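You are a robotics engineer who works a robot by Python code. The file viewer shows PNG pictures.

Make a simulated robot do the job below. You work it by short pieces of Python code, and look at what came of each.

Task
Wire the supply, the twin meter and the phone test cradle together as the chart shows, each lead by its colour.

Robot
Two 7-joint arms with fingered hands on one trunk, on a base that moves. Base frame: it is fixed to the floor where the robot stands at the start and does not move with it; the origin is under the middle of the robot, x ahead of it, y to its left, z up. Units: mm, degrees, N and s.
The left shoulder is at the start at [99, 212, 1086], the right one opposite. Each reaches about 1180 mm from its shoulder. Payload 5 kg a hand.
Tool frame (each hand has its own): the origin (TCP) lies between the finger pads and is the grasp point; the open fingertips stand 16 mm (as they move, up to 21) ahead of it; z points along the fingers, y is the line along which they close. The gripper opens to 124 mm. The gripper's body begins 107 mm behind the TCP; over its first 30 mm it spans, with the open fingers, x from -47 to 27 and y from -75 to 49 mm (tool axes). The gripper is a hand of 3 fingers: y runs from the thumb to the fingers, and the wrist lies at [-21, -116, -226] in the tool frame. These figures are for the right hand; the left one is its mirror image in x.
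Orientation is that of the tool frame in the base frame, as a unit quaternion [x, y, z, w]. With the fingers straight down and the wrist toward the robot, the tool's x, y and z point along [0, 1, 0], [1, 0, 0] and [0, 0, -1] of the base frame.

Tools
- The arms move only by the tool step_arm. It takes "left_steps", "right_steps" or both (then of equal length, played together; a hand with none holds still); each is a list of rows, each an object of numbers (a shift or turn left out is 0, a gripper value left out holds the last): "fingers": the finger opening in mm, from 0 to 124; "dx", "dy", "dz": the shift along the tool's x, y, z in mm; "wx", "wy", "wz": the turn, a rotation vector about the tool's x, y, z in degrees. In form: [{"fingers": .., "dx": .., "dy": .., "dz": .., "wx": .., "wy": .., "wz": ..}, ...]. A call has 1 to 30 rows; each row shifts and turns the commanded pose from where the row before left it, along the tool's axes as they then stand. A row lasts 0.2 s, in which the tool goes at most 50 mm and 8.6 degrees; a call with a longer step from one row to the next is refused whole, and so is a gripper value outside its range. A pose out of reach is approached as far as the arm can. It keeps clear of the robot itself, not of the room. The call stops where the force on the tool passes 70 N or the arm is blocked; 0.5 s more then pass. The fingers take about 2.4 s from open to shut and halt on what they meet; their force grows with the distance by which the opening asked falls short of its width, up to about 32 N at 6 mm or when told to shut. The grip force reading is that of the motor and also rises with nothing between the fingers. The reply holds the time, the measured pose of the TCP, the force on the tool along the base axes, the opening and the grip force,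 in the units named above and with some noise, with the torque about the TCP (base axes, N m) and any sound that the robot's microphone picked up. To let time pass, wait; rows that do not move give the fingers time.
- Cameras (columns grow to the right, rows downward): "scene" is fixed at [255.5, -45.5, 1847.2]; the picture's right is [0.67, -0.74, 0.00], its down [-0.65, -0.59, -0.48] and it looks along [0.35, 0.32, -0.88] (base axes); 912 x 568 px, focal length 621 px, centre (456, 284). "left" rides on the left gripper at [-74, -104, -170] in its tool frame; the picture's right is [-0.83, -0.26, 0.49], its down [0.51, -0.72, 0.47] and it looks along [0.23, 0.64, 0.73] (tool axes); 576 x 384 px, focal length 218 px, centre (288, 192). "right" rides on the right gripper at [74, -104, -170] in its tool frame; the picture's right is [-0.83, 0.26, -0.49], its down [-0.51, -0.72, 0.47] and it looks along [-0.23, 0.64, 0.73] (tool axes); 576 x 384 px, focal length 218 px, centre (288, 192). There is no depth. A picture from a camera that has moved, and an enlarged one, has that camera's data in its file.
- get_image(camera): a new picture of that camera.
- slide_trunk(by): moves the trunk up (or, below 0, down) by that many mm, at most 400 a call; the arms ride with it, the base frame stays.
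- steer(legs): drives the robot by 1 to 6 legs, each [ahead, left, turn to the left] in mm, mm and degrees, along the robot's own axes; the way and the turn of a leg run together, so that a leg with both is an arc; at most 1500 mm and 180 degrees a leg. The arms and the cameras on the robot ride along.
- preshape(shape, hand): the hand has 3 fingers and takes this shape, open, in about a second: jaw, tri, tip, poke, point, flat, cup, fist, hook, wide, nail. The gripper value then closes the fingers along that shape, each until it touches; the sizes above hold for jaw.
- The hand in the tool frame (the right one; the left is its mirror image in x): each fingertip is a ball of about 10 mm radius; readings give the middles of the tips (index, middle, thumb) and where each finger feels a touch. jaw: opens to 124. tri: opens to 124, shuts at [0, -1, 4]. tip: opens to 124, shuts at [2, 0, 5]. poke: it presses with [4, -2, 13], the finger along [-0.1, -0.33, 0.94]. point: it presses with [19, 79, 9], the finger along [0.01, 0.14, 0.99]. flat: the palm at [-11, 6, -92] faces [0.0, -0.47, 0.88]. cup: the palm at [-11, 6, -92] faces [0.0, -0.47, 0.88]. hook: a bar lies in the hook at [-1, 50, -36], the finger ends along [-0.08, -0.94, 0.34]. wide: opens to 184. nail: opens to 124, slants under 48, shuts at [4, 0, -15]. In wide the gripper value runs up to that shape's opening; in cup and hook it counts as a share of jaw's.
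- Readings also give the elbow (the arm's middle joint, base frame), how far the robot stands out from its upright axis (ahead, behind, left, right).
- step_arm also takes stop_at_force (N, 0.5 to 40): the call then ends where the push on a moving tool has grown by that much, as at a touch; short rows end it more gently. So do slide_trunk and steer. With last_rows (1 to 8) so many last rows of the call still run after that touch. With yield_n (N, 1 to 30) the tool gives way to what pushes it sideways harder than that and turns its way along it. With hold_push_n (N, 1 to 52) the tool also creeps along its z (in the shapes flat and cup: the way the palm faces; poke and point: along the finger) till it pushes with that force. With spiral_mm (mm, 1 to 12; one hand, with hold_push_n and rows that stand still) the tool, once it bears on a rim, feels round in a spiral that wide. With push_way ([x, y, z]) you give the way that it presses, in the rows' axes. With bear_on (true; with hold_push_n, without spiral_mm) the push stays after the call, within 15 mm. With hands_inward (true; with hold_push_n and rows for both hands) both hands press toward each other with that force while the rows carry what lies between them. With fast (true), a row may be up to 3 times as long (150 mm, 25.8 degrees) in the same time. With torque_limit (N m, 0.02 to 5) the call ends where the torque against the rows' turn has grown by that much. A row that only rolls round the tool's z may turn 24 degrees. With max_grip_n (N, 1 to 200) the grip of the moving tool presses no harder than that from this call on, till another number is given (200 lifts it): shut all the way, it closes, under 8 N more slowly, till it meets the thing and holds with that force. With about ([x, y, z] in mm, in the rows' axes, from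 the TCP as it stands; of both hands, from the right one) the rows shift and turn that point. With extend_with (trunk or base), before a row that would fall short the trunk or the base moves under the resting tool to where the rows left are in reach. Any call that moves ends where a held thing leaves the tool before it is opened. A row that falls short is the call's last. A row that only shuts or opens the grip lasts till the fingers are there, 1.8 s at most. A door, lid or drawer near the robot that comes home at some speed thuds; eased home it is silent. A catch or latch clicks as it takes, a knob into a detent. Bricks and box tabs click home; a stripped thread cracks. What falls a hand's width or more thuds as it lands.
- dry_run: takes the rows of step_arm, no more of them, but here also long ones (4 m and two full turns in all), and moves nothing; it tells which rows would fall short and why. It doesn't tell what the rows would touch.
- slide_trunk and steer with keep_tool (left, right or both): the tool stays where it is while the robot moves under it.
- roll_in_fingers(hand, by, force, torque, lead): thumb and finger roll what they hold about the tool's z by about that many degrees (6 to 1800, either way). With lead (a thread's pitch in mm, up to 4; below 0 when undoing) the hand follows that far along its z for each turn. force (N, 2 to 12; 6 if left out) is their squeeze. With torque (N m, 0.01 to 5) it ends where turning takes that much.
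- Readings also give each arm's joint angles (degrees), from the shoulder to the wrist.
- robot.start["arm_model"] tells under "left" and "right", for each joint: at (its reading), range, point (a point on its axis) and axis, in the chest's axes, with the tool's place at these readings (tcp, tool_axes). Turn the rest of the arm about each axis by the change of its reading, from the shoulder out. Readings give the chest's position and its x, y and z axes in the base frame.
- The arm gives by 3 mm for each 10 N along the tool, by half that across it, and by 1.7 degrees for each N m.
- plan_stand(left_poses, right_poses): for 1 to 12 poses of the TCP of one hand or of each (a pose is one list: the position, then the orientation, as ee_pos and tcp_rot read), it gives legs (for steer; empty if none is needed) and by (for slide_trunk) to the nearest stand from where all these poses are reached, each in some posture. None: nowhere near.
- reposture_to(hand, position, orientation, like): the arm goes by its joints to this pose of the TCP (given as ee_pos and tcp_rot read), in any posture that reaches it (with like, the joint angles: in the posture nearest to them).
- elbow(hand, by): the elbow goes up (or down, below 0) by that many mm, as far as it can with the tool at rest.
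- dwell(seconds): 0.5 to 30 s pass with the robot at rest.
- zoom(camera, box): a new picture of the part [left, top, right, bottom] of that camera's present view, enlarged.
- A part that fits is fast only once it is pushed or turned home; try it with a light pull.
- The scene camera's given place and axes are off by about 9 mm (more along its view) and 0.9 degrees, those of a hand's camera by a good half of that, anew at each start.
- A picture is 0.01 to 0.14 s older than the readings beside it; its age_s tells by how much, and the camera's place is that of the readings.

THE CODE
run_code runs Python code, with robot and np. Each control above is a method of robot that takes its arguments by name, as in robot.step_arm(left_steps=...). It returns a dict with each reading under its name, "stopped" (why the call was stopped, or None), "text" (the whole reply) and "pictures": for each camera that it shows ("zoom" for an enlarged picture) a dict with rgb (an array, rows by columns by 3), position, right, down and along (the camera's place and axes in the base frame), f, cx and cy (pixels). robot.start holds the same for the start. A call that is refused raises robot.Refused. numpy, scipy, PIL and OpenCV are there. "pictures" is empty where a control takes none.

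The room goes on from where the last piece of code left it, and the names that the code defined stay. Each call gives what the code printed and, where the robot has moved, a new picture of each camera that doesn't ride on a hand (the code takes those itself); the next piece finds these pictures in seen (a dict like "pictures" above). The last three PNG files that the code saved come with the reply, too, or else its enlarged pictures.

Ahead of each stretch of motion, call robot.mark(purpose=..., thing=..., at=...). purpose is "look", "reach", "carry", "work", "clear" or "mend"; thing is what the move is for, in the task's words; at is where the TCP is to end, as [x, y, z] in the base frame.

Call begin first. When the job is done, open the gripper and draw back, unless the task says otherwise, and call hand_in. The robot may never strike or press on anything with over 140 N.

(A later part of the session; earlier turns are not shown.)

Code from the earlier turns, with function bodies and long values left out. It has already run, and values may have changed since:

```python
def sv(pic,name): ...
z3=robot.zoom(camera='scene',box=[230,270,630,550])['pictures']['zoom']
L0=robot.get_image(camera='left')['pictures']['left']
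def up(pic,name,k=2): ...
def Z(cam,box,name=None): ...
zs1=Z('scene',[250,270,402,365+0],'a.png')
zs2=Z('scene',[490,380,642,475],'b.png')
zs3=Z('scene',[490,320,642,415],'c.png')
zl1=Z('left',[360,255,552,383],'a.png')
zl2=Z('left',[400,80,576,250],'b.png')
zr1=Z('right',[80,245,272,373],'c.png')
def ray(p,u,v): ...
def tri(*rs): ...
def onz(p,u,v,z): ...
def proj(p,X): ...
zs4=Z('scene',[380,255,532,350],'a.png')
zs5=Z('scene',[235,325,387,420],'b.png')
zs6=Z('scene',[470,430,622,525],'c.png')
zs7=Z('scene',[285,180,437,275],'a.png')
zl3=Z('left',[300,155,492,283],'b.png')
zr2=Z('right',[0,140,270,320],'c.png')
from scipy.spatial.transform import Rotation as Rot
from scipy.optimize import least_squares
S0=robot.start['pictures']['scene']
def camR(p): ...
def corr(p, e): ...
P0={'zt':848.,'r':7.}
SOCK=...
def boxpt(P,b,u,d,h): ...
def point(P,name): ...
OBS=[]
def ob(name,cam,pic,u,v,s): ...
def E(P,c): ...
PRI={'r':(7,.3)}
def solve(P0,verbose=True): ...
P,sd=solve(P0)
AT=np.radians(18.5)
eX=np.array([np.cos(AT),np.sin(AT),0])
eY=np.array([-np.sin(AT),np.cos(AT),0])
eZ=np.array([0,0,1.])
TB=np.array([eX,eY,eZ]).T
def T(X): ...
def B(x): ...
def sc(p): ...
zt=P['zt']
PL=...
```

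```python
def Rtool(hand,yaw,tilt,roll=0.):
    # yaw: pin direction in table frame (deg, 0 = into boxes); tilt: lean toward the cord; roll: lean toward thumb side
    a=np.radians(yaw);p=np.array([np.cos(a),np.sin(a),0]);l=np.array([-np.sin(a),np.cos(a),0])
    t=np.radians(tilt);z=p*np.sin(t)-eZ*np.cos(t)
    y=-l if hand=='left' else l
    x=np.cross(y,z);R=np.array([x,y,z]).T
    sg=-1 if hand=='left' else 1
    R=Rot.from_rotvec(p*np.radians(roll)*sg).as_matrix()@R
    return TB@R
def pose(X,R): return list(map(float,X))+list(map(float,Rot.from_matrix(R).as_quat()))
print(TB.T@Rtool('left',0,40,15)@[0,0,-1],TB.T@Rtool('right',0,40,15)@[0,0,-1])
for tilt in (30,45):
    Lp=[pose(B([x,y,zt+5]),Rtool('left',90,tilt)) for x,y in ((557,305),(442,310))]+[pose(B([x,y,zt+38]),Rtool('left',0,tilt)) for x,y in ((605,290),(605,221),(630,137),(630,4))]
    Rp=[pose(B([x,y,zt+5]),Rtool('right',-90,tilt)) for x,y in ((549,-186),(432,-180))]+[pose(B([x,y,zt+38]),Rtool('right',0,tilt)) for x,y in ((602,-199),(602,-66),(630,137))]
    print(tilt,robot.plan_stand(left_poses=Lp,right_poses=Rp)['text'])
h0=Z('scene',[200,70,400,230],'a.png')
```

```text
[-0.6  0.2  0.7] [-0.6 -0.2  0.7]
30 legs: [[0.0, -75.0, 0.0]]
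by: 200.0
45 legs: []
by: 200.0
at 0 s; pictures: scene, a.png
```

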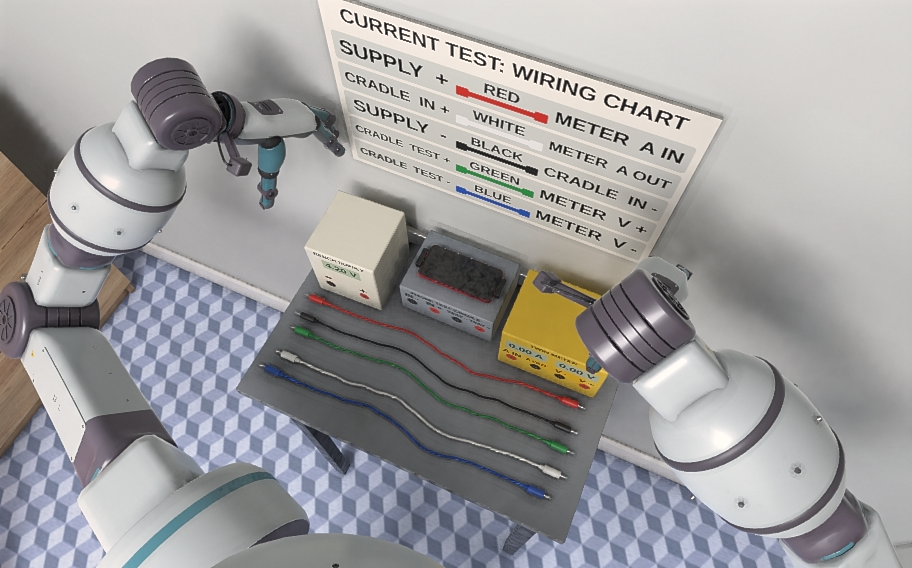

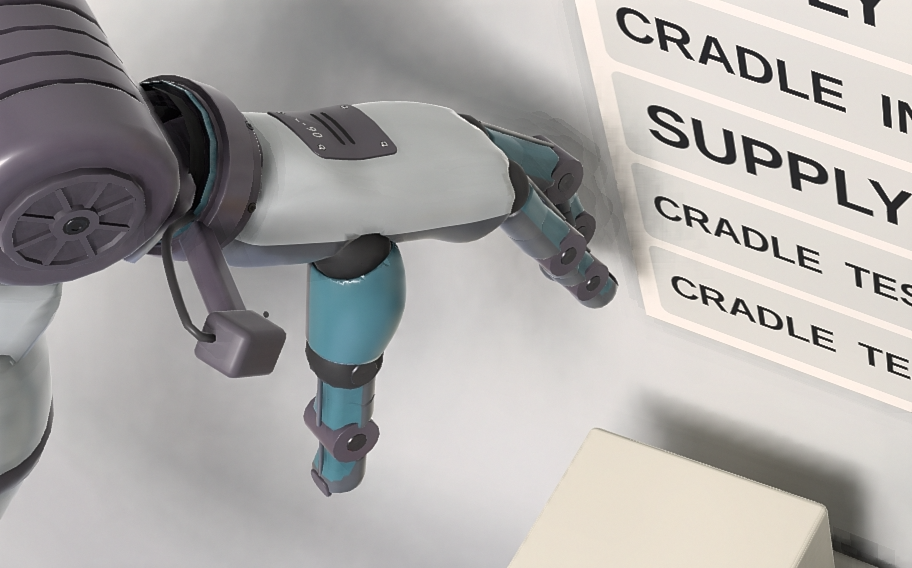

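```python
AM=robot.start['arm_model']
def fk(hand,q,cp,cR,full=False):
    m=AM[hand];R=np.eye(3);t=np.zeros(3);pts=[];ax=[]
    for i in range(7):
        a=np.array(m['axis'][i]);a=a/np.linalg.norm(a);p=np.array(m['point'][i])
        pts.append(cR@(R@p+t)+cp);ax.append(cR@R@a)
        Ri=Rot.from_rotvec(a*np.radians(q[i]-m['at'][i])).as_matrix()
        t=R@(p-Ri@p)+t;R=R@Ri
    X=cR@(R@np.array(m['tcp'])+t)+cp;Rt=cR@R@np.array(m['tool_axes']).T
    return (X,Rt,np.array(pts),np.array(ax)) if full else (X,Rt)
cp0=np.array(robot.start['chest position']);cR0=np.array(robot.start['chest axes']).T
print(fk('left',AM['left']['at'],cp0,cR0,True)[:3])
def ik(hand,X,R,q0,cp,cR,it=60,center=0.15):
    rg=np.array(AM[hand]['range']);q=np.array(q0,float);mid=rg.mean(1);hw=(rg[:,1]-rg[:,0])/2
    for k in range(it):
        x,r,pts,ax=fk(hand,q,cp,cR,True)
        e=np.r_[(X-x)/300,Rot.from_matrix(R@r.T).as_rotvec()]
        J=np.vstack([np.cross(ax,x-pts).T/300,ax.T])
        Ji=J.T@np.linalg.inv(J@J.T+1e-4*np.eye(6))
        g=-((q-mid)/hw)**5*center*(k<it-10)
        dq=Ji@e+(np.eye(7)-Ji@J)@g
        dq*=min(1,0.3/np.abs(dq).max())
        q=np.clip(q+np.degrees(dq),rg[:,0],rg[:,1])
    x,r,pts,ax=fk(hand,q,cp,cR,True)
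    err=np.linalg.norm(X-x)+np.degrees(np.linalg.norm(Rot.from_matrix(R@r.T).as_rotvec()))*3
    return q,err,np.min(np.minimum(q-rg[:,0],rg[:,1]-q)),pts
def bow(deg):
    return Rot.from_euler('y',deg,degrees=True).as_matrix()
tilt=40
for name,cp,cR in (('now',cp0,cR0),('up200 bow36',cp0+[0,0,200],cR0),('up200 bow15',cp0+[-50,0,200],bow(15))):
    print(name)
    for hand,yaw,x,y,h in [('left',90,557,305,5),('left',90,442,310,5),('left',0,605,290,38),('left',0,630,137,38),('left',0,630,4,38),('right',-90,549,-186,5),('right',-90,432,-180,5),('right',0,602,-199,38),('right',0,602,-66,38),('right',0,630,137,38)]:
        q,e,m,pts=ik(hand,B([x,y,zt+h]),Rtool(hand,yaw,tilt),AM[hand]['at'],cp,cR)
        print(' ',hand,yaw,x,y,q.round(0),'err %.0f marg %.0f'%(e,m),'elb',T(pts[3]).round(0))
```

```text
(array([ 551.1,  539.9, 1057.4]), array([[ 0.,  1., -0.],
       [ 1.,  0.,  0.],
       [ 0.,  0., -1.]]), array([[  98.2,  128.1, 1086.8],
       [  98.2,  211.9, 1086.8],
       [ 100.9,  350. , 1047.8],
       [ 134.3,  678.1,  979.6],
       [ 240.4,  663.1, 1078.6],
       [ 435.3,  561.2, 1282.9],
       [ 468.4,  561.2, 1239. ]]))
now
  left 90 557 305 [  44.   87.  -26.  144.   27. -112.   62.] err 84 marg 0 elb [ 348.  610. 1049.]
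  left 90 442 310 [ -22.   70.   32.  144.   11. -115.   52.] err 242 marg 0 elb [200. 636. 982.]
  left 0 605 290 [ -0.  46.  53. 138.  87. -69. -73.] err 0 marg 6 elb [118. 570. 825.]
  left 0 630 137 [ 17.  61.  23. 144.  66. -61. -45.] err 0 marg 0 elb [257. 585. 866.]
  left 0 630 4 [ 62.  65. -29. 144.  47. -63. -19.] err 8 marg 0 elb [412. 536. 907.]
  right -90 549 -186 [ 141.   14. -116.  130.   52. -104.   86.] err 0 marg 11 elb [ 438. -455. 1191.]
  right -90 432 -180 [ 148.    6. -121.  144.   62. -106.  106.] err 1 marg 0 elb [ 450. -392. 1245.]
  right 0 602 -199 [103.  51. -72. 129.  71. -47. -45.] err 0 marg 15 elb [ 204. -661.  966.]
  right 0 602 -66 [105.  35. -77. 130.  54. -54. -25.] err 0 marg 14 elb [ 316. -588.  949.]
  right 0 630 137 [110.   9. -84. 117.  43. -60.  -9.] err 0 marg 27 elb [ 451. -413.  958.]
up200 bow36
  left 90 557 305 [ 11.  30.   1. 137. -23. -93.  16.] err 0 marg 7 elb [100. 441. 896.]
  left 90 442 310 [ -5.  16.   6. 144. -32. -83.  11.] err 30 marg 0 elb [-61. 383. 919.]
  left 0 605 290 [ -1.  34.  35. 128.  77. -58. -93.] err 0 marg 16 elb [ 50. 505. 962.]
  left 0 630 137 [ 10.  44.   9. 133.  53. -50. -64.] err 0 marg 11 elb [158. 526. 965.]
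  left 0 630 4 [ 32.  48. -21. 133.  30. -52. -38.] err 0 marg 11 elb [281. 497. 958.]
  right -90 549 -186 [ 104.   19. -109.  119.   17. -111.   70.] err 0 marg 4 elb [ 389. -485. 1102.]
  right -90 432 -180 [ 117.    9. -130.  131.   31. -115.  100.] err 0 marg 0 elb [ 452. -428. 1186.]
  right 0 602 -199 [ 94.  50. -87. 120.  54. -30. -46.] err 0 marg 24 elb [ 190. -646. 1109.]
  right 0 602 -66 [ 93.  35. -89. 121.  35. -39. -26.] err 0 marg 23 elb [ 274. -576. 1062.]
  right 0 630 137 [ 94.  10. -93. 108.  25. -49. -12.] err 0 marg 33 elb [ 392. -408. 1031.]
up200 bow15
  left 90 557 305 [ -3.  19.   4. 132. -27. -89.   5.] err 0 marg 12 elb [ 68. 367. 853.]
  left 90 442 310 [-18.  10.   6. 143. -33. -83.   4.] err 0 marg 1 elb [-70. 343. 881.]
  left 0 605 290 [-12.  31.  31. 124.  72. -65. -93.] err 0 marg 20 elb [ 53. 483. 923.]
  left 0 630 137 [ -1.  35.   9. 127.  53. -59. -72.] err 0 marg 17 elb [135. 472. 910.]
  left 0 630 4 [ 13.  36. -14. 128.  35. -58. -52.] err 0 marg 16 elb [222. 439. 901.]
  right -90 549 -186 [  84.   20. -108.  114.   17. -106.   68.] err 0 marg 9 elb [ 347. -474. 1118.]
  right -90 432 -180 [  89.   17. -121.  127.   22. -114.   85.] err 0 marg 1 elb [ 366. -464. 1148.]
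  right 0 602 -199 [ 82.  47. -96. 113.  62. -24. -49.] err 0 marg 31 elb [ 184. -627. 1150.]
  right 0 602 -66 [ 79.  34. -95. 114.  39. -32. -25.] err 0 marg 30 elb [ 260. -561. 1109.]
  right 0 630 137 [ 79.  10. -97. 103.  29. -41. -11.] err 0 marg 33 elb [ 371. -399. 1080.]
at 0 s; pictures: none, as the robot has not moved
```

```python
tests=[('left',90,570,305,5),('left',90,442,310,5),('left',0,605,290,38),('left',0,630,4,38),('right',-90,570,-186,5),('right',-90,432,-180,5),('right',0,602,-199,38),('right',0,630,137,38)]
for tilt in (35,):
  for d in (0,100,200):
    for h in (0,100,200,280):
        f=1-h/288
        cp=B([-d+82*f,55,1098.6+h]);cR=TB@bow(36*f)
        out=[]
        for hand,yaw,x,y,hh in tests:
            q,e,m,pts=ik(hand,B([x,y,zt+hh]),Rtool(hand,yaw,tilt),AM['left']['at'],cp,cR,it=80)
            out.append('%3.0f%s'%(m,'!' if e>2 else ' '))
        print(tilt,d,h,' '.join(out))
```

```text
35 0 0   2    0!   9   13    3    0!  10   15 
35 0 100   2    0!  16   20    1    0!  16   21 
35 0 200  21    8   26   29   21    7   26   31 
35 0 280  32   18   36   39   32   18   36   41 
35 100 0   9    0!  23    3    8    0!  23    0 
35 100 100  10    0   30   34    9    0!  30   35 
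35 100 200  20   18   40   44   20   17   40   45 
35 100 280  33   29   50   43   33   28   50   41 
35 200 0   6   10   38    0!   6    8   38    0!
35 200 100  17    8   45   50   16    6   46   47 
35 200 200  26   20   56   45   25   19   55   43 
35 200 280  37   33   53   39   36   32   54   37
at 0 s; pictures: none, as the robot has not moved
```

```python
for z in (0,450,750): print(z,[onz(sc(S0),u,v,z).round(0) for u,v in ((135,288),(0,440),(0,152))])
ST=dict(robot.start)
def rd(r,show=True):
    global ST
    ST={**ST,**{k:v for k,v in r.items() if k not in('pictures',)}}
    if show:
        print('t',r.get('t'),'stopped:',r['stopped'])
        for h in ('left','right'):
            if h+'_ee_pos' in r:
                print(' ',h,'T',T(r[h+'_ee_pos']),'F',T(r[h+'_force']),'w',r[h+'_gripper_width'],'g',r[h+'_finger_force'],'q',np.round(r[h+'_joint angles']))
    return r
robot.mark(purpose='reach',thing='the leads on the table',at=[552,540,1057])
r=rd(robot.slide_trunk(by=230,keep_tool='both'));print(r['text'])
```

```text
0 [array([ 255., 1387.,    0.]), array([-310., 1255.,    0.]), array([ 255., 2258.,   -0.])]
450 [array([ 254., 1038.,  450.]), array([-174.,  938.,  450.]), array([ 254., 1697.,  450.])]
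750 [array([254., 805., 750.]), array([-83., 726., 750.]), array([ 254., 1323.,  750.])]
t 4.1 stopped: None
  left T [ 694.5  337.2 1055.9] F [-0.5  0.4  1.6] w 123.9 g 0.1 q [ 16.  52.  27. 120.  56. -89.   9.]
  right T [ 624.8 -205.1 1089.2] F [ 0.3 -0.2 -0.1] w 123.8 g 0.0 q [ 95.  33. -75. 119.  47. -95.  78.]
t: 4.1
left_ee_pos: [551.6, 540.1, 1055.9]
left_tcp_rot: [0.707, 0.707, 0.0, 0.0]
left_force: [-0.6, 0.2, 1.6]
left_wrist_torque: [0.01, 0.04, 0.0]
left_gripper_width: 123.9
left_finger_force: 0.1
left_shape: jaw
left_fingertips: [[-9.1, 70.6, 3.6], [16.5, 71.0, 5.3], [-1.0, -72.0, 1.7]]
left_joint angles: [16.5, 52.4, 26.7, 119.9, 56.4, -89.1, 9.1]
left_elbow: [67.3, 600.9, 1037.7]
right_ee_pos: [657.6, 3.8, 1089.2]
right_tcp_rot: [0.707, 0.707, 0.0, -0.001]
right_force: [0.4, -0.1, -0.1]
right_wrist_torque: [0.01, 0.01, 0.02]
right_gripper_width: 123.8
right_finger_force: 0.0
right_shape: jaw
right_fingertips: [[8.5, 71.1, 4.6], [-15.3, 71.6, 5.5], [-0.5, -71.9, 1.7]]
right_joint angles: [95.4, 33.1, -75.4, 118.6, 46.6, -95.3, 77.8]
right_elbow: [457.5, -447.3, 1230.6]
trunk travel left (down, up): [-505.0, 58.0]
robot x, y, heading: [-2.5, -0.1, -0.3]
stands out: [754.0, 260.0, 686.0, 526.0]
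chest position: [28.1, -0.2, 1324.7]
chest axes: [[0.9466, 0.0, -0.3225], [0.0, 1.0, 0.0], [0.3225, 0.0, 0.9466]]
at 4 s; pictures: scene
```

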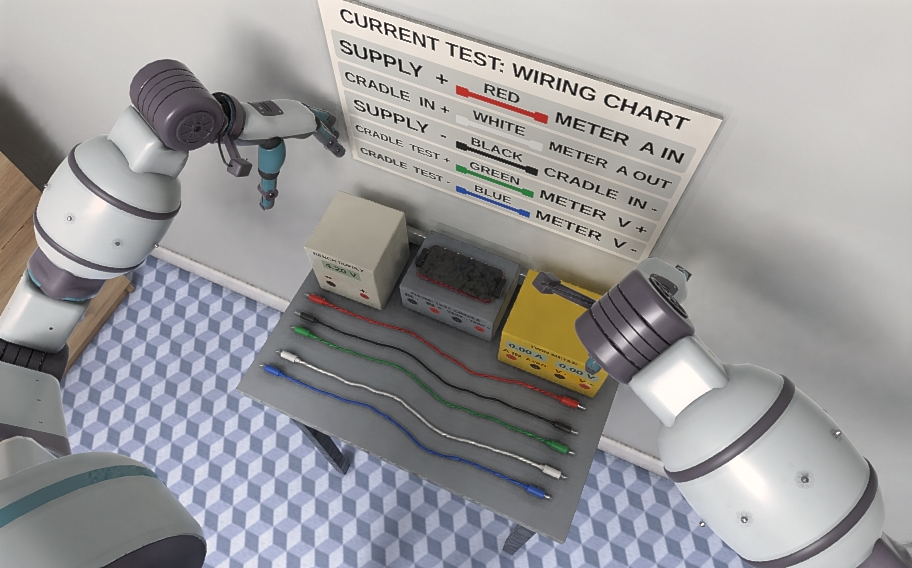

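```python
robot.mark(purpose='reach',thing='the leads on the table',at=[222,700,1056])
r=rd(robot.steer(legs=[[-125,30,18.8]]));print(r['text'])
```

```text
t 6.2 stopped: None
  left T [ 429.6  592.5 1057.5] F [-0.   0.5 -0.3] w 123.6 g 0.1 q [ 17.  52.  27. 120.  56. -89.   9.]
  right T [ 540.2   57.3 1090.2] F [-0.  -0.4  0.2] w 123.8 g 0.0 q [ 95.  33. -75. 119.  47. -95.  78.]
t: 6.2
left_ee_pos: [219.4, 698.2, 1057.5]
left_tcp_rot: [0.58, 0.814, 0.001, 0.0]
left_force: [-0.2, 0.5, -0.3]
left_wrist_torque: [0.0, -0.05, 0.02]
left_gripper_width: 123.6
left_finger_force: 0.1
left_shape: jaw
left_fingertips: [[-9.1, 70.6, 3.6], [16.0, 72.2, 4.8], [-1.0, -72.0, 1.7]]
left_joint angles: [16.6, 52.4, 26.7, 119.8, 56.4, -89.1, 9.0]
left_elbow: [-257.3, 597.7, 1038.9]
right_ee_pos: [494.1, 225.7, 1090.2]
right_tcp_rot: [0.582, 0.813, 0.0, 0.0]
right_force: [0.1, -0.4, 0.2]
right_wrist_torque: [-0.03, -0.01, 0.01]
right_gripper_width: 123.8
right_finger_force: 0.0
right_shape: jaw
right_fingertips: [[8.5, 71.1, 4.6], [-15.3, 71.6, 5.5], [-0.5, -71.9, 1.7]]
right_joint angles: [95.4, 33.1, -75.3, 118.6, 46.6, -95.4, 77.8]
right_elbow: [449.8, -263.3, 1231.4]
trunk travel left (down, up): [-505.0, 59.0]
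robot x, y, heading: [-129.9, 10.7, 18.8]
stands out: [754.0, 260.0, 686.0, 526.0]
chest position: [-101.2, 18.7, 1326.3]
chest axes: [[0.8956, 0.3066, -0.3224], [-0.3239, 0.9461, 0.0], [0.305, 0.1044, 0.9466]]
at 6 s; pictures: scene
```

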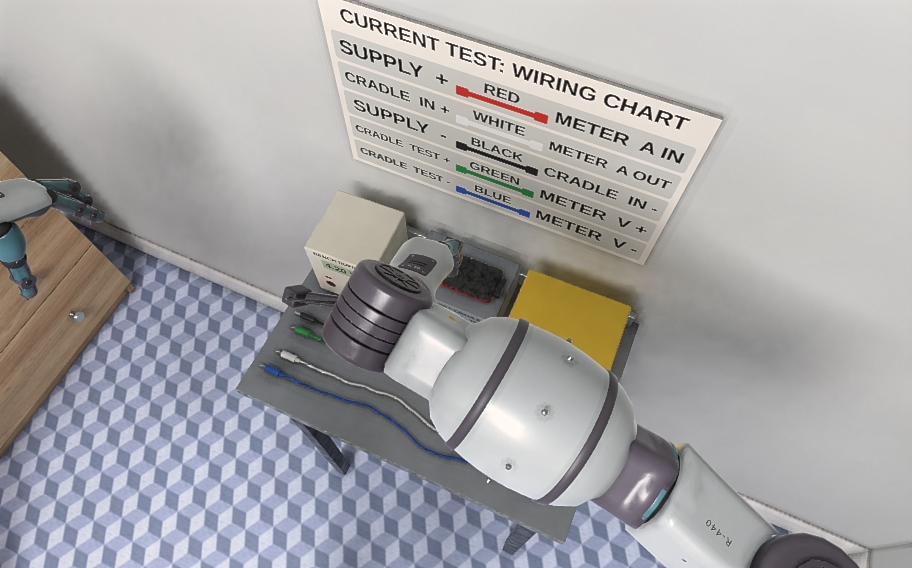

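```python
robot.mark(purpose='reach',thing='the plugs of the leads',at=ST['right_ee_pos'])
r=rd(robot.preshape(shape='nail',hand='right'));print(r['right_fingertips'])
r=rd(robot.preshape(shape='nail',hand='left'));print(r['left_fingertips'])
L1=robot.get_image(camera='left')['pictures']['left']; R1=robot.get_image(camera='right')['pictures']['right']
up(L1,'l.png'); up(R1,'r.png')
```

```text
t 7.0 stopped: None
  left T [ 429.7  592.2 1057.7] F [-0.3 -0.4  0.8] w 123.6 g 0.1 q [ 17.  52.  27. 120.  56. -89.   9.]
  right T [ 540.2   57.  1090.5] F [ 0.2 -0.6 -0.1] w 116.0 g 0.1 q [ 95.  33. -75. 119.  47. -95.  78.]
[[1.2, 71.3, 3.2], [-13.4, -5.0, -53.9], [-0.5, -71.9, 1.7]]
t 8.1 stopped: None
  left T [ 429.7  592.2 1057.8] F [-0.6  0.8 -1.4] w 116.3 g 0.1 q [ 17.  52.  27. 120.  56. -89.   9.]
  right T [ 540.2   57.1 1090.5] F [-0.3 -0.5  0.6] w 116.0 g 0.1 q [ 95.  33. -75. 119.  47. -95.  78.]
[[-0.5, 70.4, 3.4], [13.0, -3.1, -51.2], [-1.0, -72.0, 1.7]]
at 8 s; pictures: scene, l.png, r.png
```

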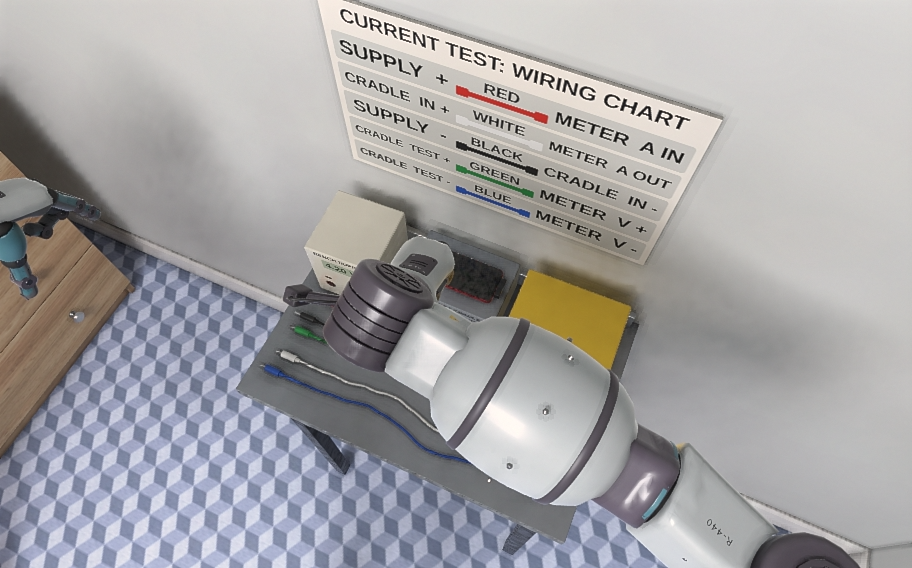

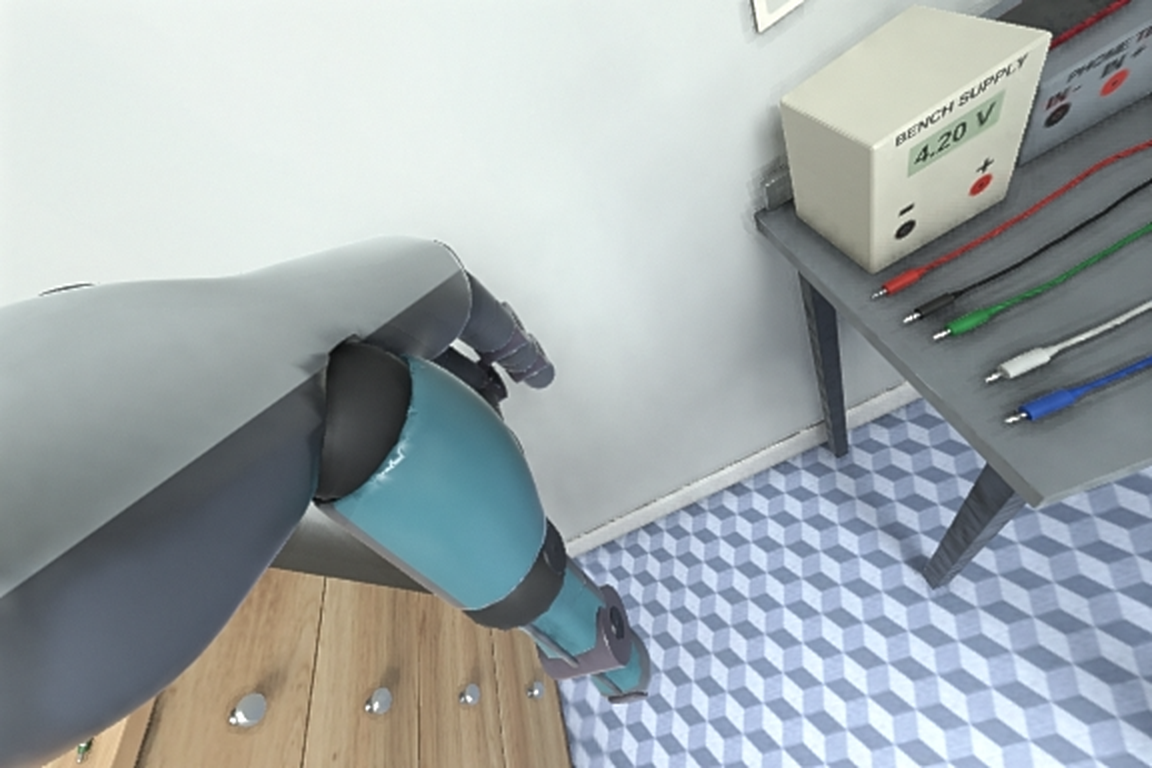

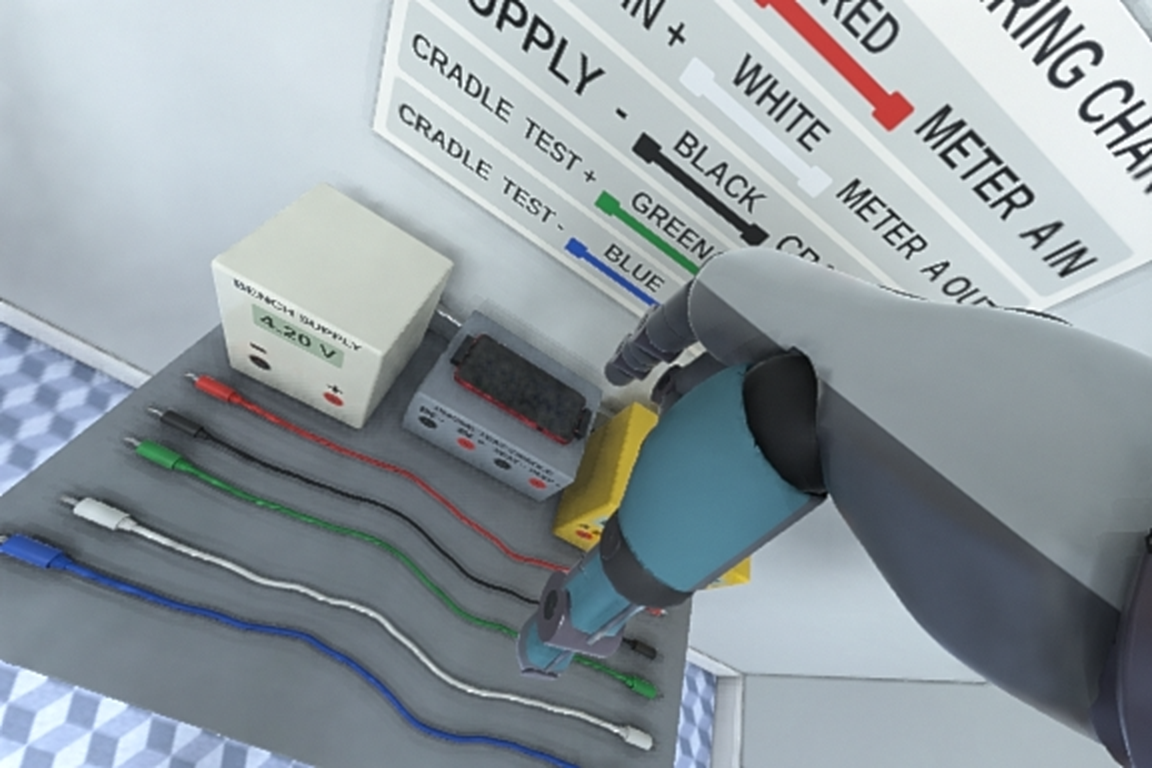

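```python
def Z2(cam,box,name,k=2):
    p=Z(cam,box); up(p,name,k); return p
zl4=Z2('left',[384,0,576,160],'a.png')
zr3=Z2('right',[55,85,265,235],'b.png')
zr4=Z2('right',[190,150,340,280],'c.png')
```

```text
at 11 s; pictures: a.png, b.png, c.png
```

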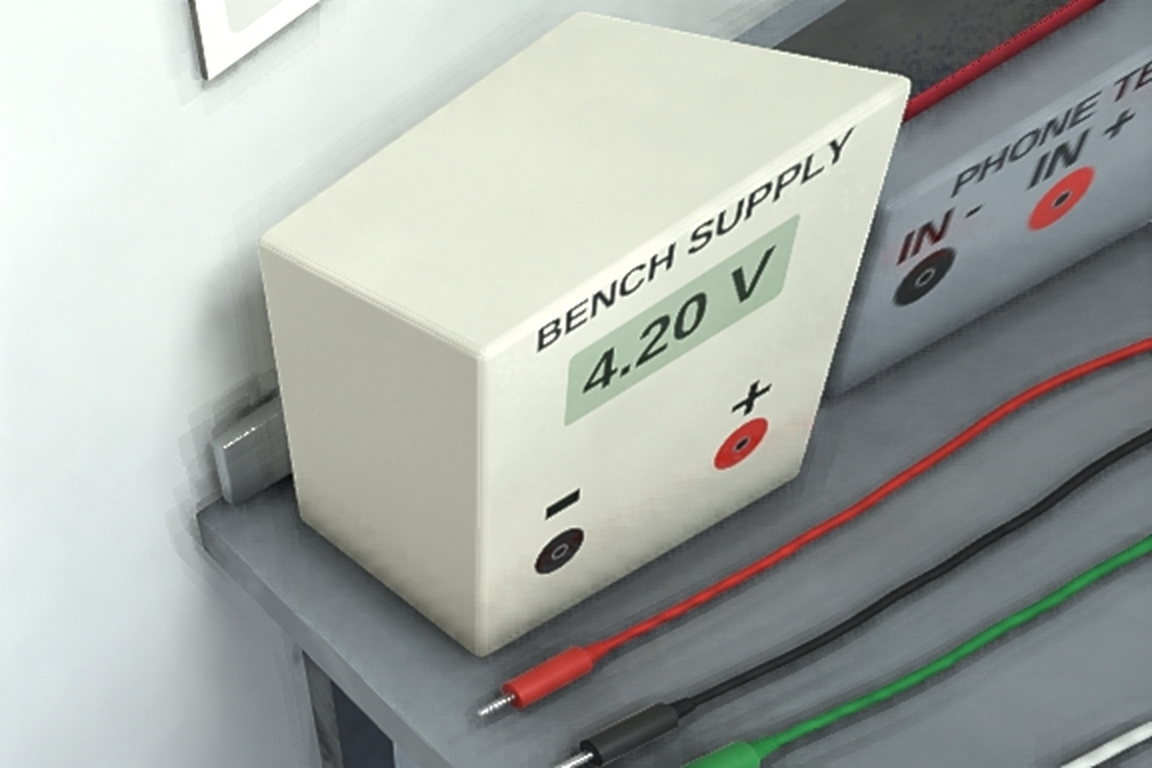

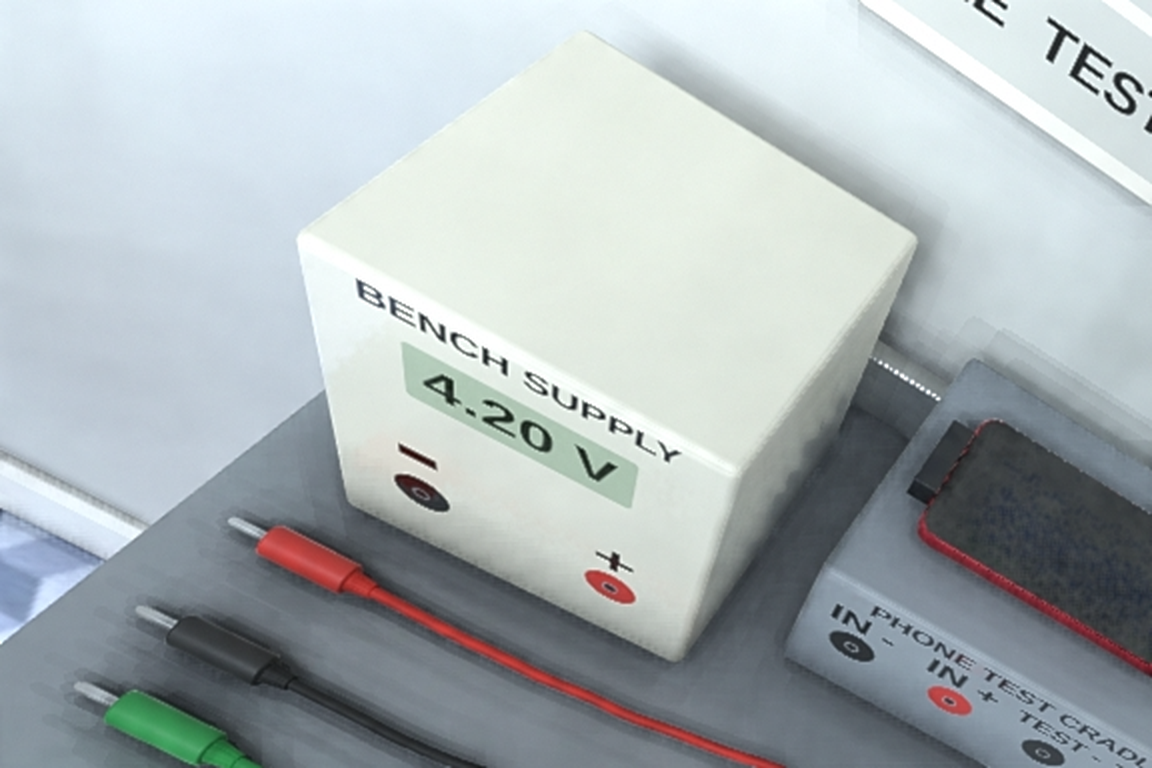

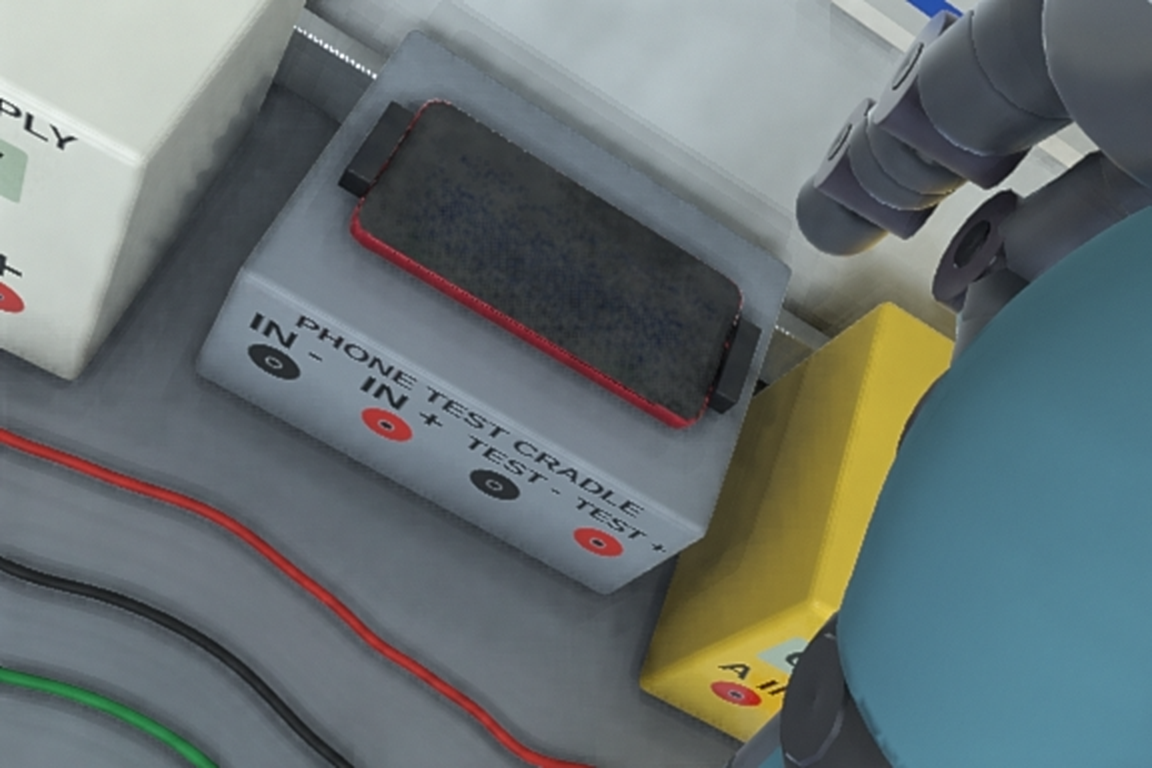

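```python
def obs2(c,p,d,k=2,s=0.7,sc_=2.):
    for n,(u,v) in d.items(): ob(n,c,p,u/k,v/k,sc_ if n[1]==':' and n[0]!='p' else s)
obs2('l',zl4,{'S-':(559,551),'S+':(741,443),'IN-':(924,277),'IN+':(1061,198),'S:tbl':(258,241),'S:tbr':(582,11),'S:tfr':(912,78),'S:tfl':(483,356),'S:bfl':(482,659),'S:bfr':(799,476),'S:bbl':(301,519),'p:rL':(478,714)})
obs2('r',zr3,{'S-':(422,492),'S+':(610,587),'IN-':(852,647),'IN+':(949,701),'T-':(1043,753),'S:tfl':(296,236),'S:tbl':(585,29),'S:tbr':(919,239),'S:tfr':(736,472),'S:bfl':(347,501),'S:bfr':(679,663),'p:rL':(228,521),'p:kL':(135,609)})
obs2('r',zr4,{'IN-':(274,361),'IN+':(386,425),'T-':(494,484),'T+':(598,542),'AIN':(736,693),'C:tfl':(243,270),'C:tfr':(703,534),'C:bfl':(195,370),'C:bfr':(607,595),'M:bfl':(640,686),'M:tbl':(889,301)})
P,sd=solve(P)
def showP():
    print({k:(round(float(P[k]),1),round(float(sd[k]),1)) for k in P if k in('zt','r','Sa','Ca','Ma','Sh','Ch','Mh','Ssh','Csh','Msh','Sx','Cx','Mx') or k[0] in 'slr'})
    for k in SOCK: print(k,T(point(P,k)))
showP()
zt=P['zt']
for k,(p,*uv) in PL.items():
    X=[T(onz(sc(p),u,v,zt+6)) for u,v in uv];print(k,((X[1]+X[2])/2)[:2])
```

```text
rms 0.7060905846442396
big S- l [-0.6 -3.2]
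big T+ l [-3.   0.1]
{'zt': (808.6, 3.5), 'r': (6.4, 0.5), 'Sx': (488.3, 2.8), 'Sa': (19.6, 0.2), 'Sh': (147.4, 0.9), 'Ssh': (39.0, 0.7), 'Cx': (564.1, 2.7), 'Ca': (17.8, 0.2), 'Ch': (82.5, 1.1), 'Csh': (39.9, 0.7), 'Mx': (601.4, 2.5), 'Ma': (18.5, 0.2), 'Mh': (124.9, 1.7), 'Msh': (38.1, 1.1), 's0': (6.6, 3.5), 's1': (2.6, 3.7), 's2': (-1.5, 2.4), 's3': (-0.6, 0.2), 's4': (0.1, 0.2), 's5': (0.1, 0.1), 'l0': (-0.1, 2.0), 'l1': (-2.1, 2.0), 'l2': (3.8, 3.4), 'l3': (0.1, 0.1), 'l4': (-0.3, 0.2), 'l5': (-0.4, 0.1), 'r0': (-1.9, 1.9), 'r1': (-0.2, 1.8), 'r2': (-4.1, 3.0), 'r3': (-0.1, 0.2), 'r4': (-0.3, 0.2), 'r5': (0.1, 0.1)}
S- [621.6 287.5 847.6]
S+ [623.  219.5 847.6]
IN- [647.5 136.  848.5]
IN+ [647.   92.2 848.5]
T- [646.5  48.6 848.5]
T+ [646.    4.8 848.5]
AIN [620.  -64.7 846.7]
AOUT [ 620.1 -108.2  846.7]
V- [ 620.1 -152.2  846.7]
V+ [ 620.1 -195.8  846.7]
rL [595.4 308.8]
kL [556.3 306.4]
gL [528.3 300.9]
wL [477.2 298.6]
bL [443.  311.5]
rR [ 595.6 -184.3]
kR [ 550.3 -186.8]
gR [ 516.4 -192.1]
wR [ 474.1 -194.7]
bR [ 434.9 -181.4]
at 11 s; pictures: none, as the robot has not moved
```

```python
from scipy.spatial.transform import Slerp, RotationSpline
from scipy.interpolate import PchipInterpolator, CubicSpline
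def cur(hand): return np.array(ST[hand+'_ee_pos'],float),Rot.from_quat(ST[hand+'_tcp_rot']).as_matrix()
def chest(): return np.array(ST['chest position']),np.array(ST['chest axes']).T
def path(hand,wps,vmax=40.,wmax=7.,n=None,start=None,ease=True):
    X0,R0=start if start else cur(hand)
    Xs=[X0]+[np.array(w[0],float) for w in wps];Rs=Rot.from_matrix([R0]+[w[1] for w in wps])
    s=[0.]
    for i in range(1,len(Xs)):
        s.append(s[-1]+max(np.linalg.norm(Xs[i]-Xs[i-1])/vmax,np.degrees((Rs[i]*Rs[i-1].inv()).magnitude())/wmax,1e-3))
    s=np.array(s)
    fx=PchipInterpolator(s,np.array([T(x) for x in Xs]));fr=Slerp(s,Rs)
    N=n or max(1,int(np.ceil(s[-1]*(1.25 if ease else 1))))
    while True:
        u=np.arange(1,N+1)/N
        if ease and N>2: u=u-0.6*np.sin(2*np.pi*u)/(2*np.pi)*0.5
        u=np.clip(u,0,1)*s[-1]
        PS=[(B(fx(t)),fr(t).as_matrix()) for t in u]
        rows=[];X,R=X0,R0;ok=True
        for X2,R2 in PS:
            d=R.T@(X2-X);w=np.degrees(Rot.from_matrix(R.T@R2).as_rotvec())
            if np.linalg.norm(d)>49.5 or np.linalg.norm(w)>8.5: ok=False
            rows.append(dict(zip(('dx','dy','dz','wx','wy','wz'),[round(float(v),3) for v in np.r_[d,w]])));X,R=X2,R2
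        if ok: return rows,PS
        N+=1
def fing(rows,w0,w1,a=0.,b=1.):
    n=len(rows)
    for i,r in enumerate(rows):
        f=np.clip(((i+1)/n-a)/(b-a),0,1); r['fingers']=round(float(w0+(w1-w0)*f),1)
    return rows
def simq(hand,PS):
    q=np.array(ST[hand+'_joint angles']);cp,cR=chest();mm=[]
    for X,R in PS:
        q,e,m,pts=ik(hand,X,R,q,cp,cR,it=16,center=0.05);mm.append(round(m) if e<3 else -1)
    print(hand,'margins',mm,'q',q.round(0),'elbow',T(pts[3]).round(0))
TILT=40
def W(hand,x,y,h,yaw,tilt=None,roll=0.): return (B([x,y,zt+h]),Rtool(hand,yaw,TILT if tilt is None else tilt,roll))
rows,PS=path('right',[W('right',530,-110,190,-90,22),W('right',545,-180,75,-90)])
fing(rows,116,20,0,0.9);print(len(rows));simq('right',PS)
print(robot.dry_run(right_steps=rows)['text'])
cp,cR=chest()
for hand,yaw,x,y,h in tests:
    q,e,m,pts=ik(hand,B([x,y,zt+h]),Rtool(hand,yaw,TILT),ST[hand+'_joint angles'],cp,cR);print(hand,yaw,x,y,q.round(0),round(e),round(m),T(pts[3]).round(0))
```

```text
11
right margins [20, 19, 19, 19, 19, 18, 17, 17, 16, 16, 16] q [  94.   41. -104.  113.   24.  -99.   66.] elbow [ 299. -450. 1213.]
every row is in reach
right fingertips at the last pose, as now bent (base frame): [[642.0, 24.0, 880.0], [562.0, 27.0, 935.0], [506.0, -22.0, 881.0]]
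left 90 570 305 [ 37.  22. -33. 104. -21. -91.  14.] 0 24 [ 98. 421. 901.]
left 90 442 310 [ 19.  17. -23. 121. -32. -90.   6.] 0 23 [-41. 385. 857.]
left 0 605 290 [ 39.  45. -28. 102.  72. -49. -83.] 0 42 [  75.  590. 1003.]
left 0 630 4 [ 55.  26. -52.  98.  42. -49. -52.] 0 46 [206. 445. 976.]
right -90 570 -186 [ 78.  40. -91. 104.  13. -96.  58.] 0 19 [ 267. -440. 1121.]
right -90 432 -180 [  74.   45.  -95.  121.    8. -107.   66.] 0 8 [ 228. -472. 1107.]
right 0 602 -199 [ 113.   57. -133.  102.   43.    2.  -15.] 0 14 [ 220. -544. 1315.]
right 0 630 137 [ 84.  30. -92.  97.  35. -32. -14.] 0 47 [ 322. -370. 1138.]
at 14 s; pictures: scene
```

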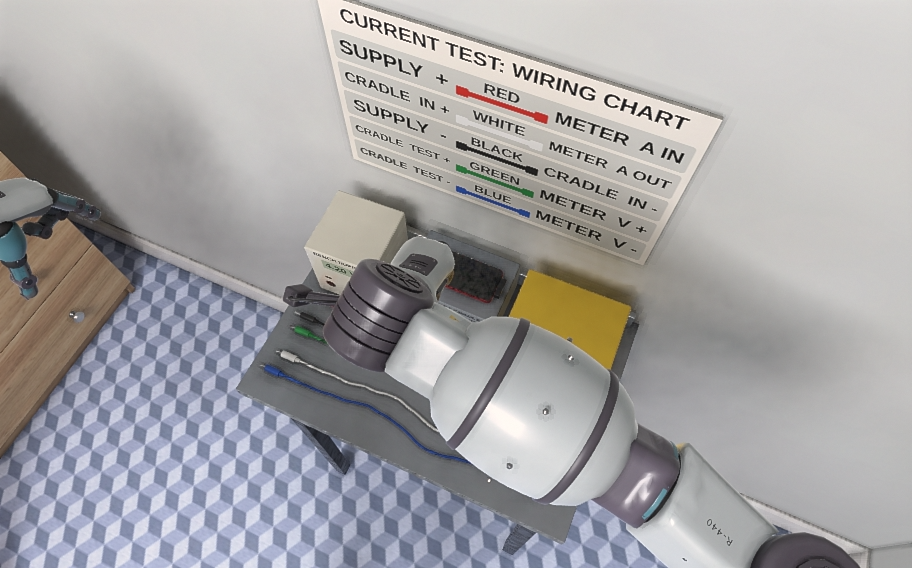

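```python
CAM={'left':(np.array([-74,-104,-170.]),np.array([[-0.83,-0.26,0.49],[0.51,-0.72,0.47],[0.23,0.64,0.73]])),'right':(np.array([74,-104,-170.]),np.array([[-0.83,0.26,-0.49],[-0.51,-0.72,0.47],[-0.23,0.64,0.73]]))}
def vcam(hand,X,R):
    o,A=CAM[hand];return dict(position=X+R@o,right=R@A[0],down=R@A[1],along=R@A[2],f=217.7,cx=288,cy=192)
wl=W('left',560,450,130,30,30)
for t in ([550,-187,20],[640,136,40],[620,-65,40],[595,309,6]): print(t,proj(vcam('left',*wl),B([t[0],t[1],zt+t[2]])))
rows,PS=path('right',[W('right',520,-110,190,-90,22),W('right',535,-180,60,-90)],n=16)
fing(rows,116,20,0,0.6)
lrows,LPS=path('left',[wl],n=16);fing(lrows,116,34,0,0.8);simq('left',LPS)
d=robot.dry_run(right_steps=rows,left_steps=lrows)['text'];print(d)
if 'every row is in reach' in d:
    robot.mark(purpose='reach',thing='black lead, right plug',at=list(PS[-1][0]))
    r=rd(robot.step_arm(right_steps=rows,left_steps=lrows));print(r['right_fingertips'],r['left_fingertips'])
    L2=robot.get_image(camera='left')['pictures']['left']; R2=robot.get_image(camera='right')['pictures']['right']
    up(L2,'l.png'); up(R2,'r.png')
```

```text
[550, -187, 20] [338.7 -89.3]
[640, 136, 40] [304.6  69.5]
[620, -65, 40] [309.6 -17.1]
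[595, 309, 6] [340.5 149.5]
left margins [24, 24, 24, 24, 24, 25, 25, 26, 26, 27, 28, 29, 30, 31, 31, 32] q [ 31.  57. -13. 112.  61. -56. -45.] elbow [  13.  661. 1068.]
every row is in reach
left fingertips at the last pose, as now bent (base frame): [[443.0, 558.0, 935.0], [374.0, 594.0, 993.0], [336.0, 653.0, 936.0]]
right fingertips at the last pose, as now bent (base frame): [[633.0, 21.0, 865.0], [553.0, 24.0, 920.0], [496.0, -25.0, 866.0]]
t 19.2 stopped: None
  left T [559.3 448.7 936.8] F [-0.5  0.1  0.6] w 34.7 g 0.0 q [ 29.  51.  -7. 112.  60. -62. -49.]
  right T [ 535.  -180.7  867.2] F [-0.5 -0.3  0.2] w 19.3 g 0.1 q [  88.   42. -100.  113.   20. -101.   64.]
[[4.9, 20.7, -13.6], [-13.1, -4.2, -55.5], [3.1, -20.3, -15.6]] [[-4.1, 26.5, -15.0], [12.9, -3.8, -57.2], [-2.7, -28.3, -16.3]]
at 19 s; pictures: scene, l.png, r.png
```

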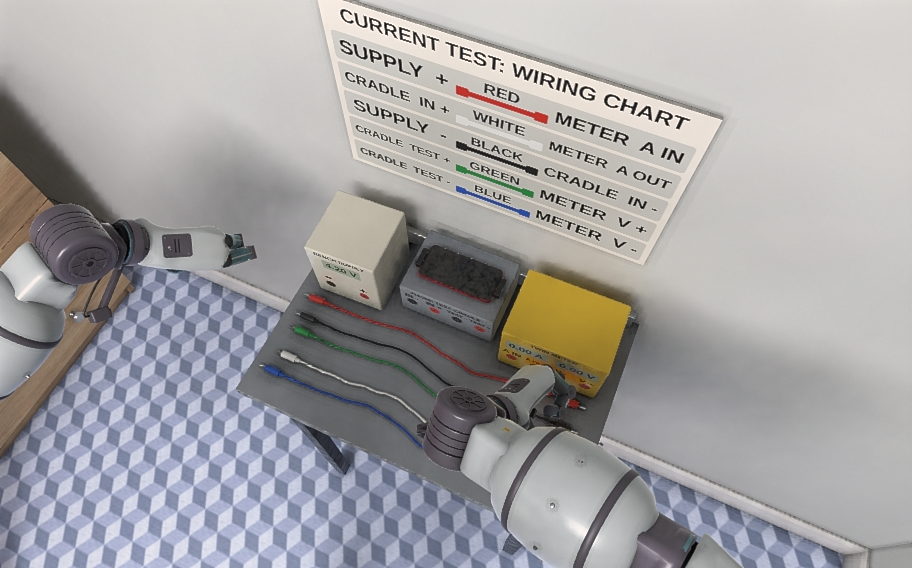

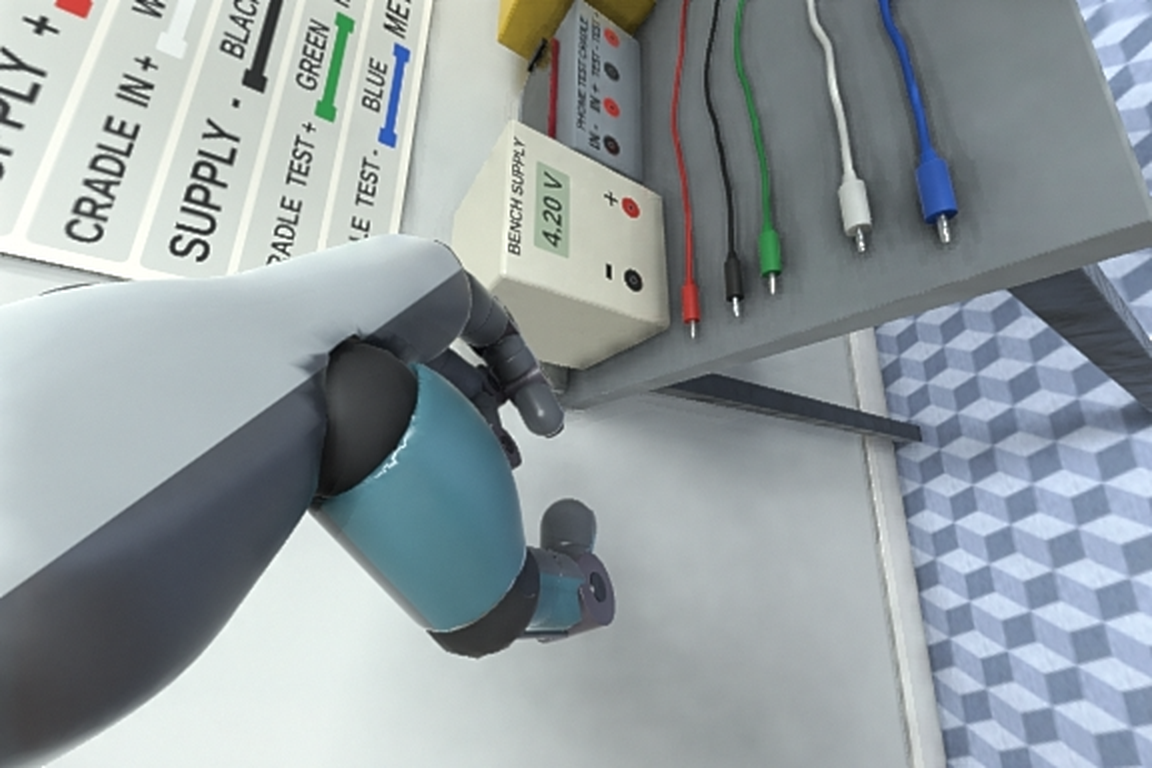

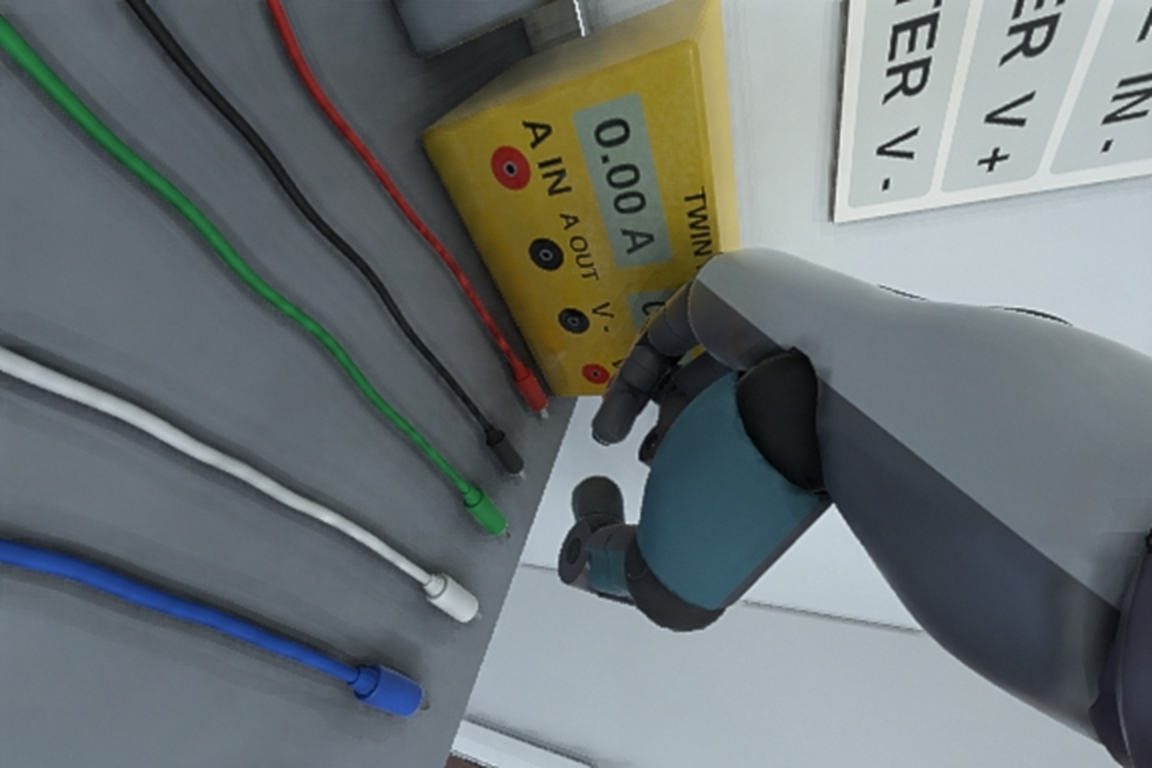

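```python
zr5=Z2('right',[215,120,407,330],'a.png')
zr6=Z2('right',[200,60,350,200],'b.png')
zs8=Z('scene',[500,350,620,440],'c.png')
```

```text
at 19 s; pictures: a.png, b.png, c.png
```

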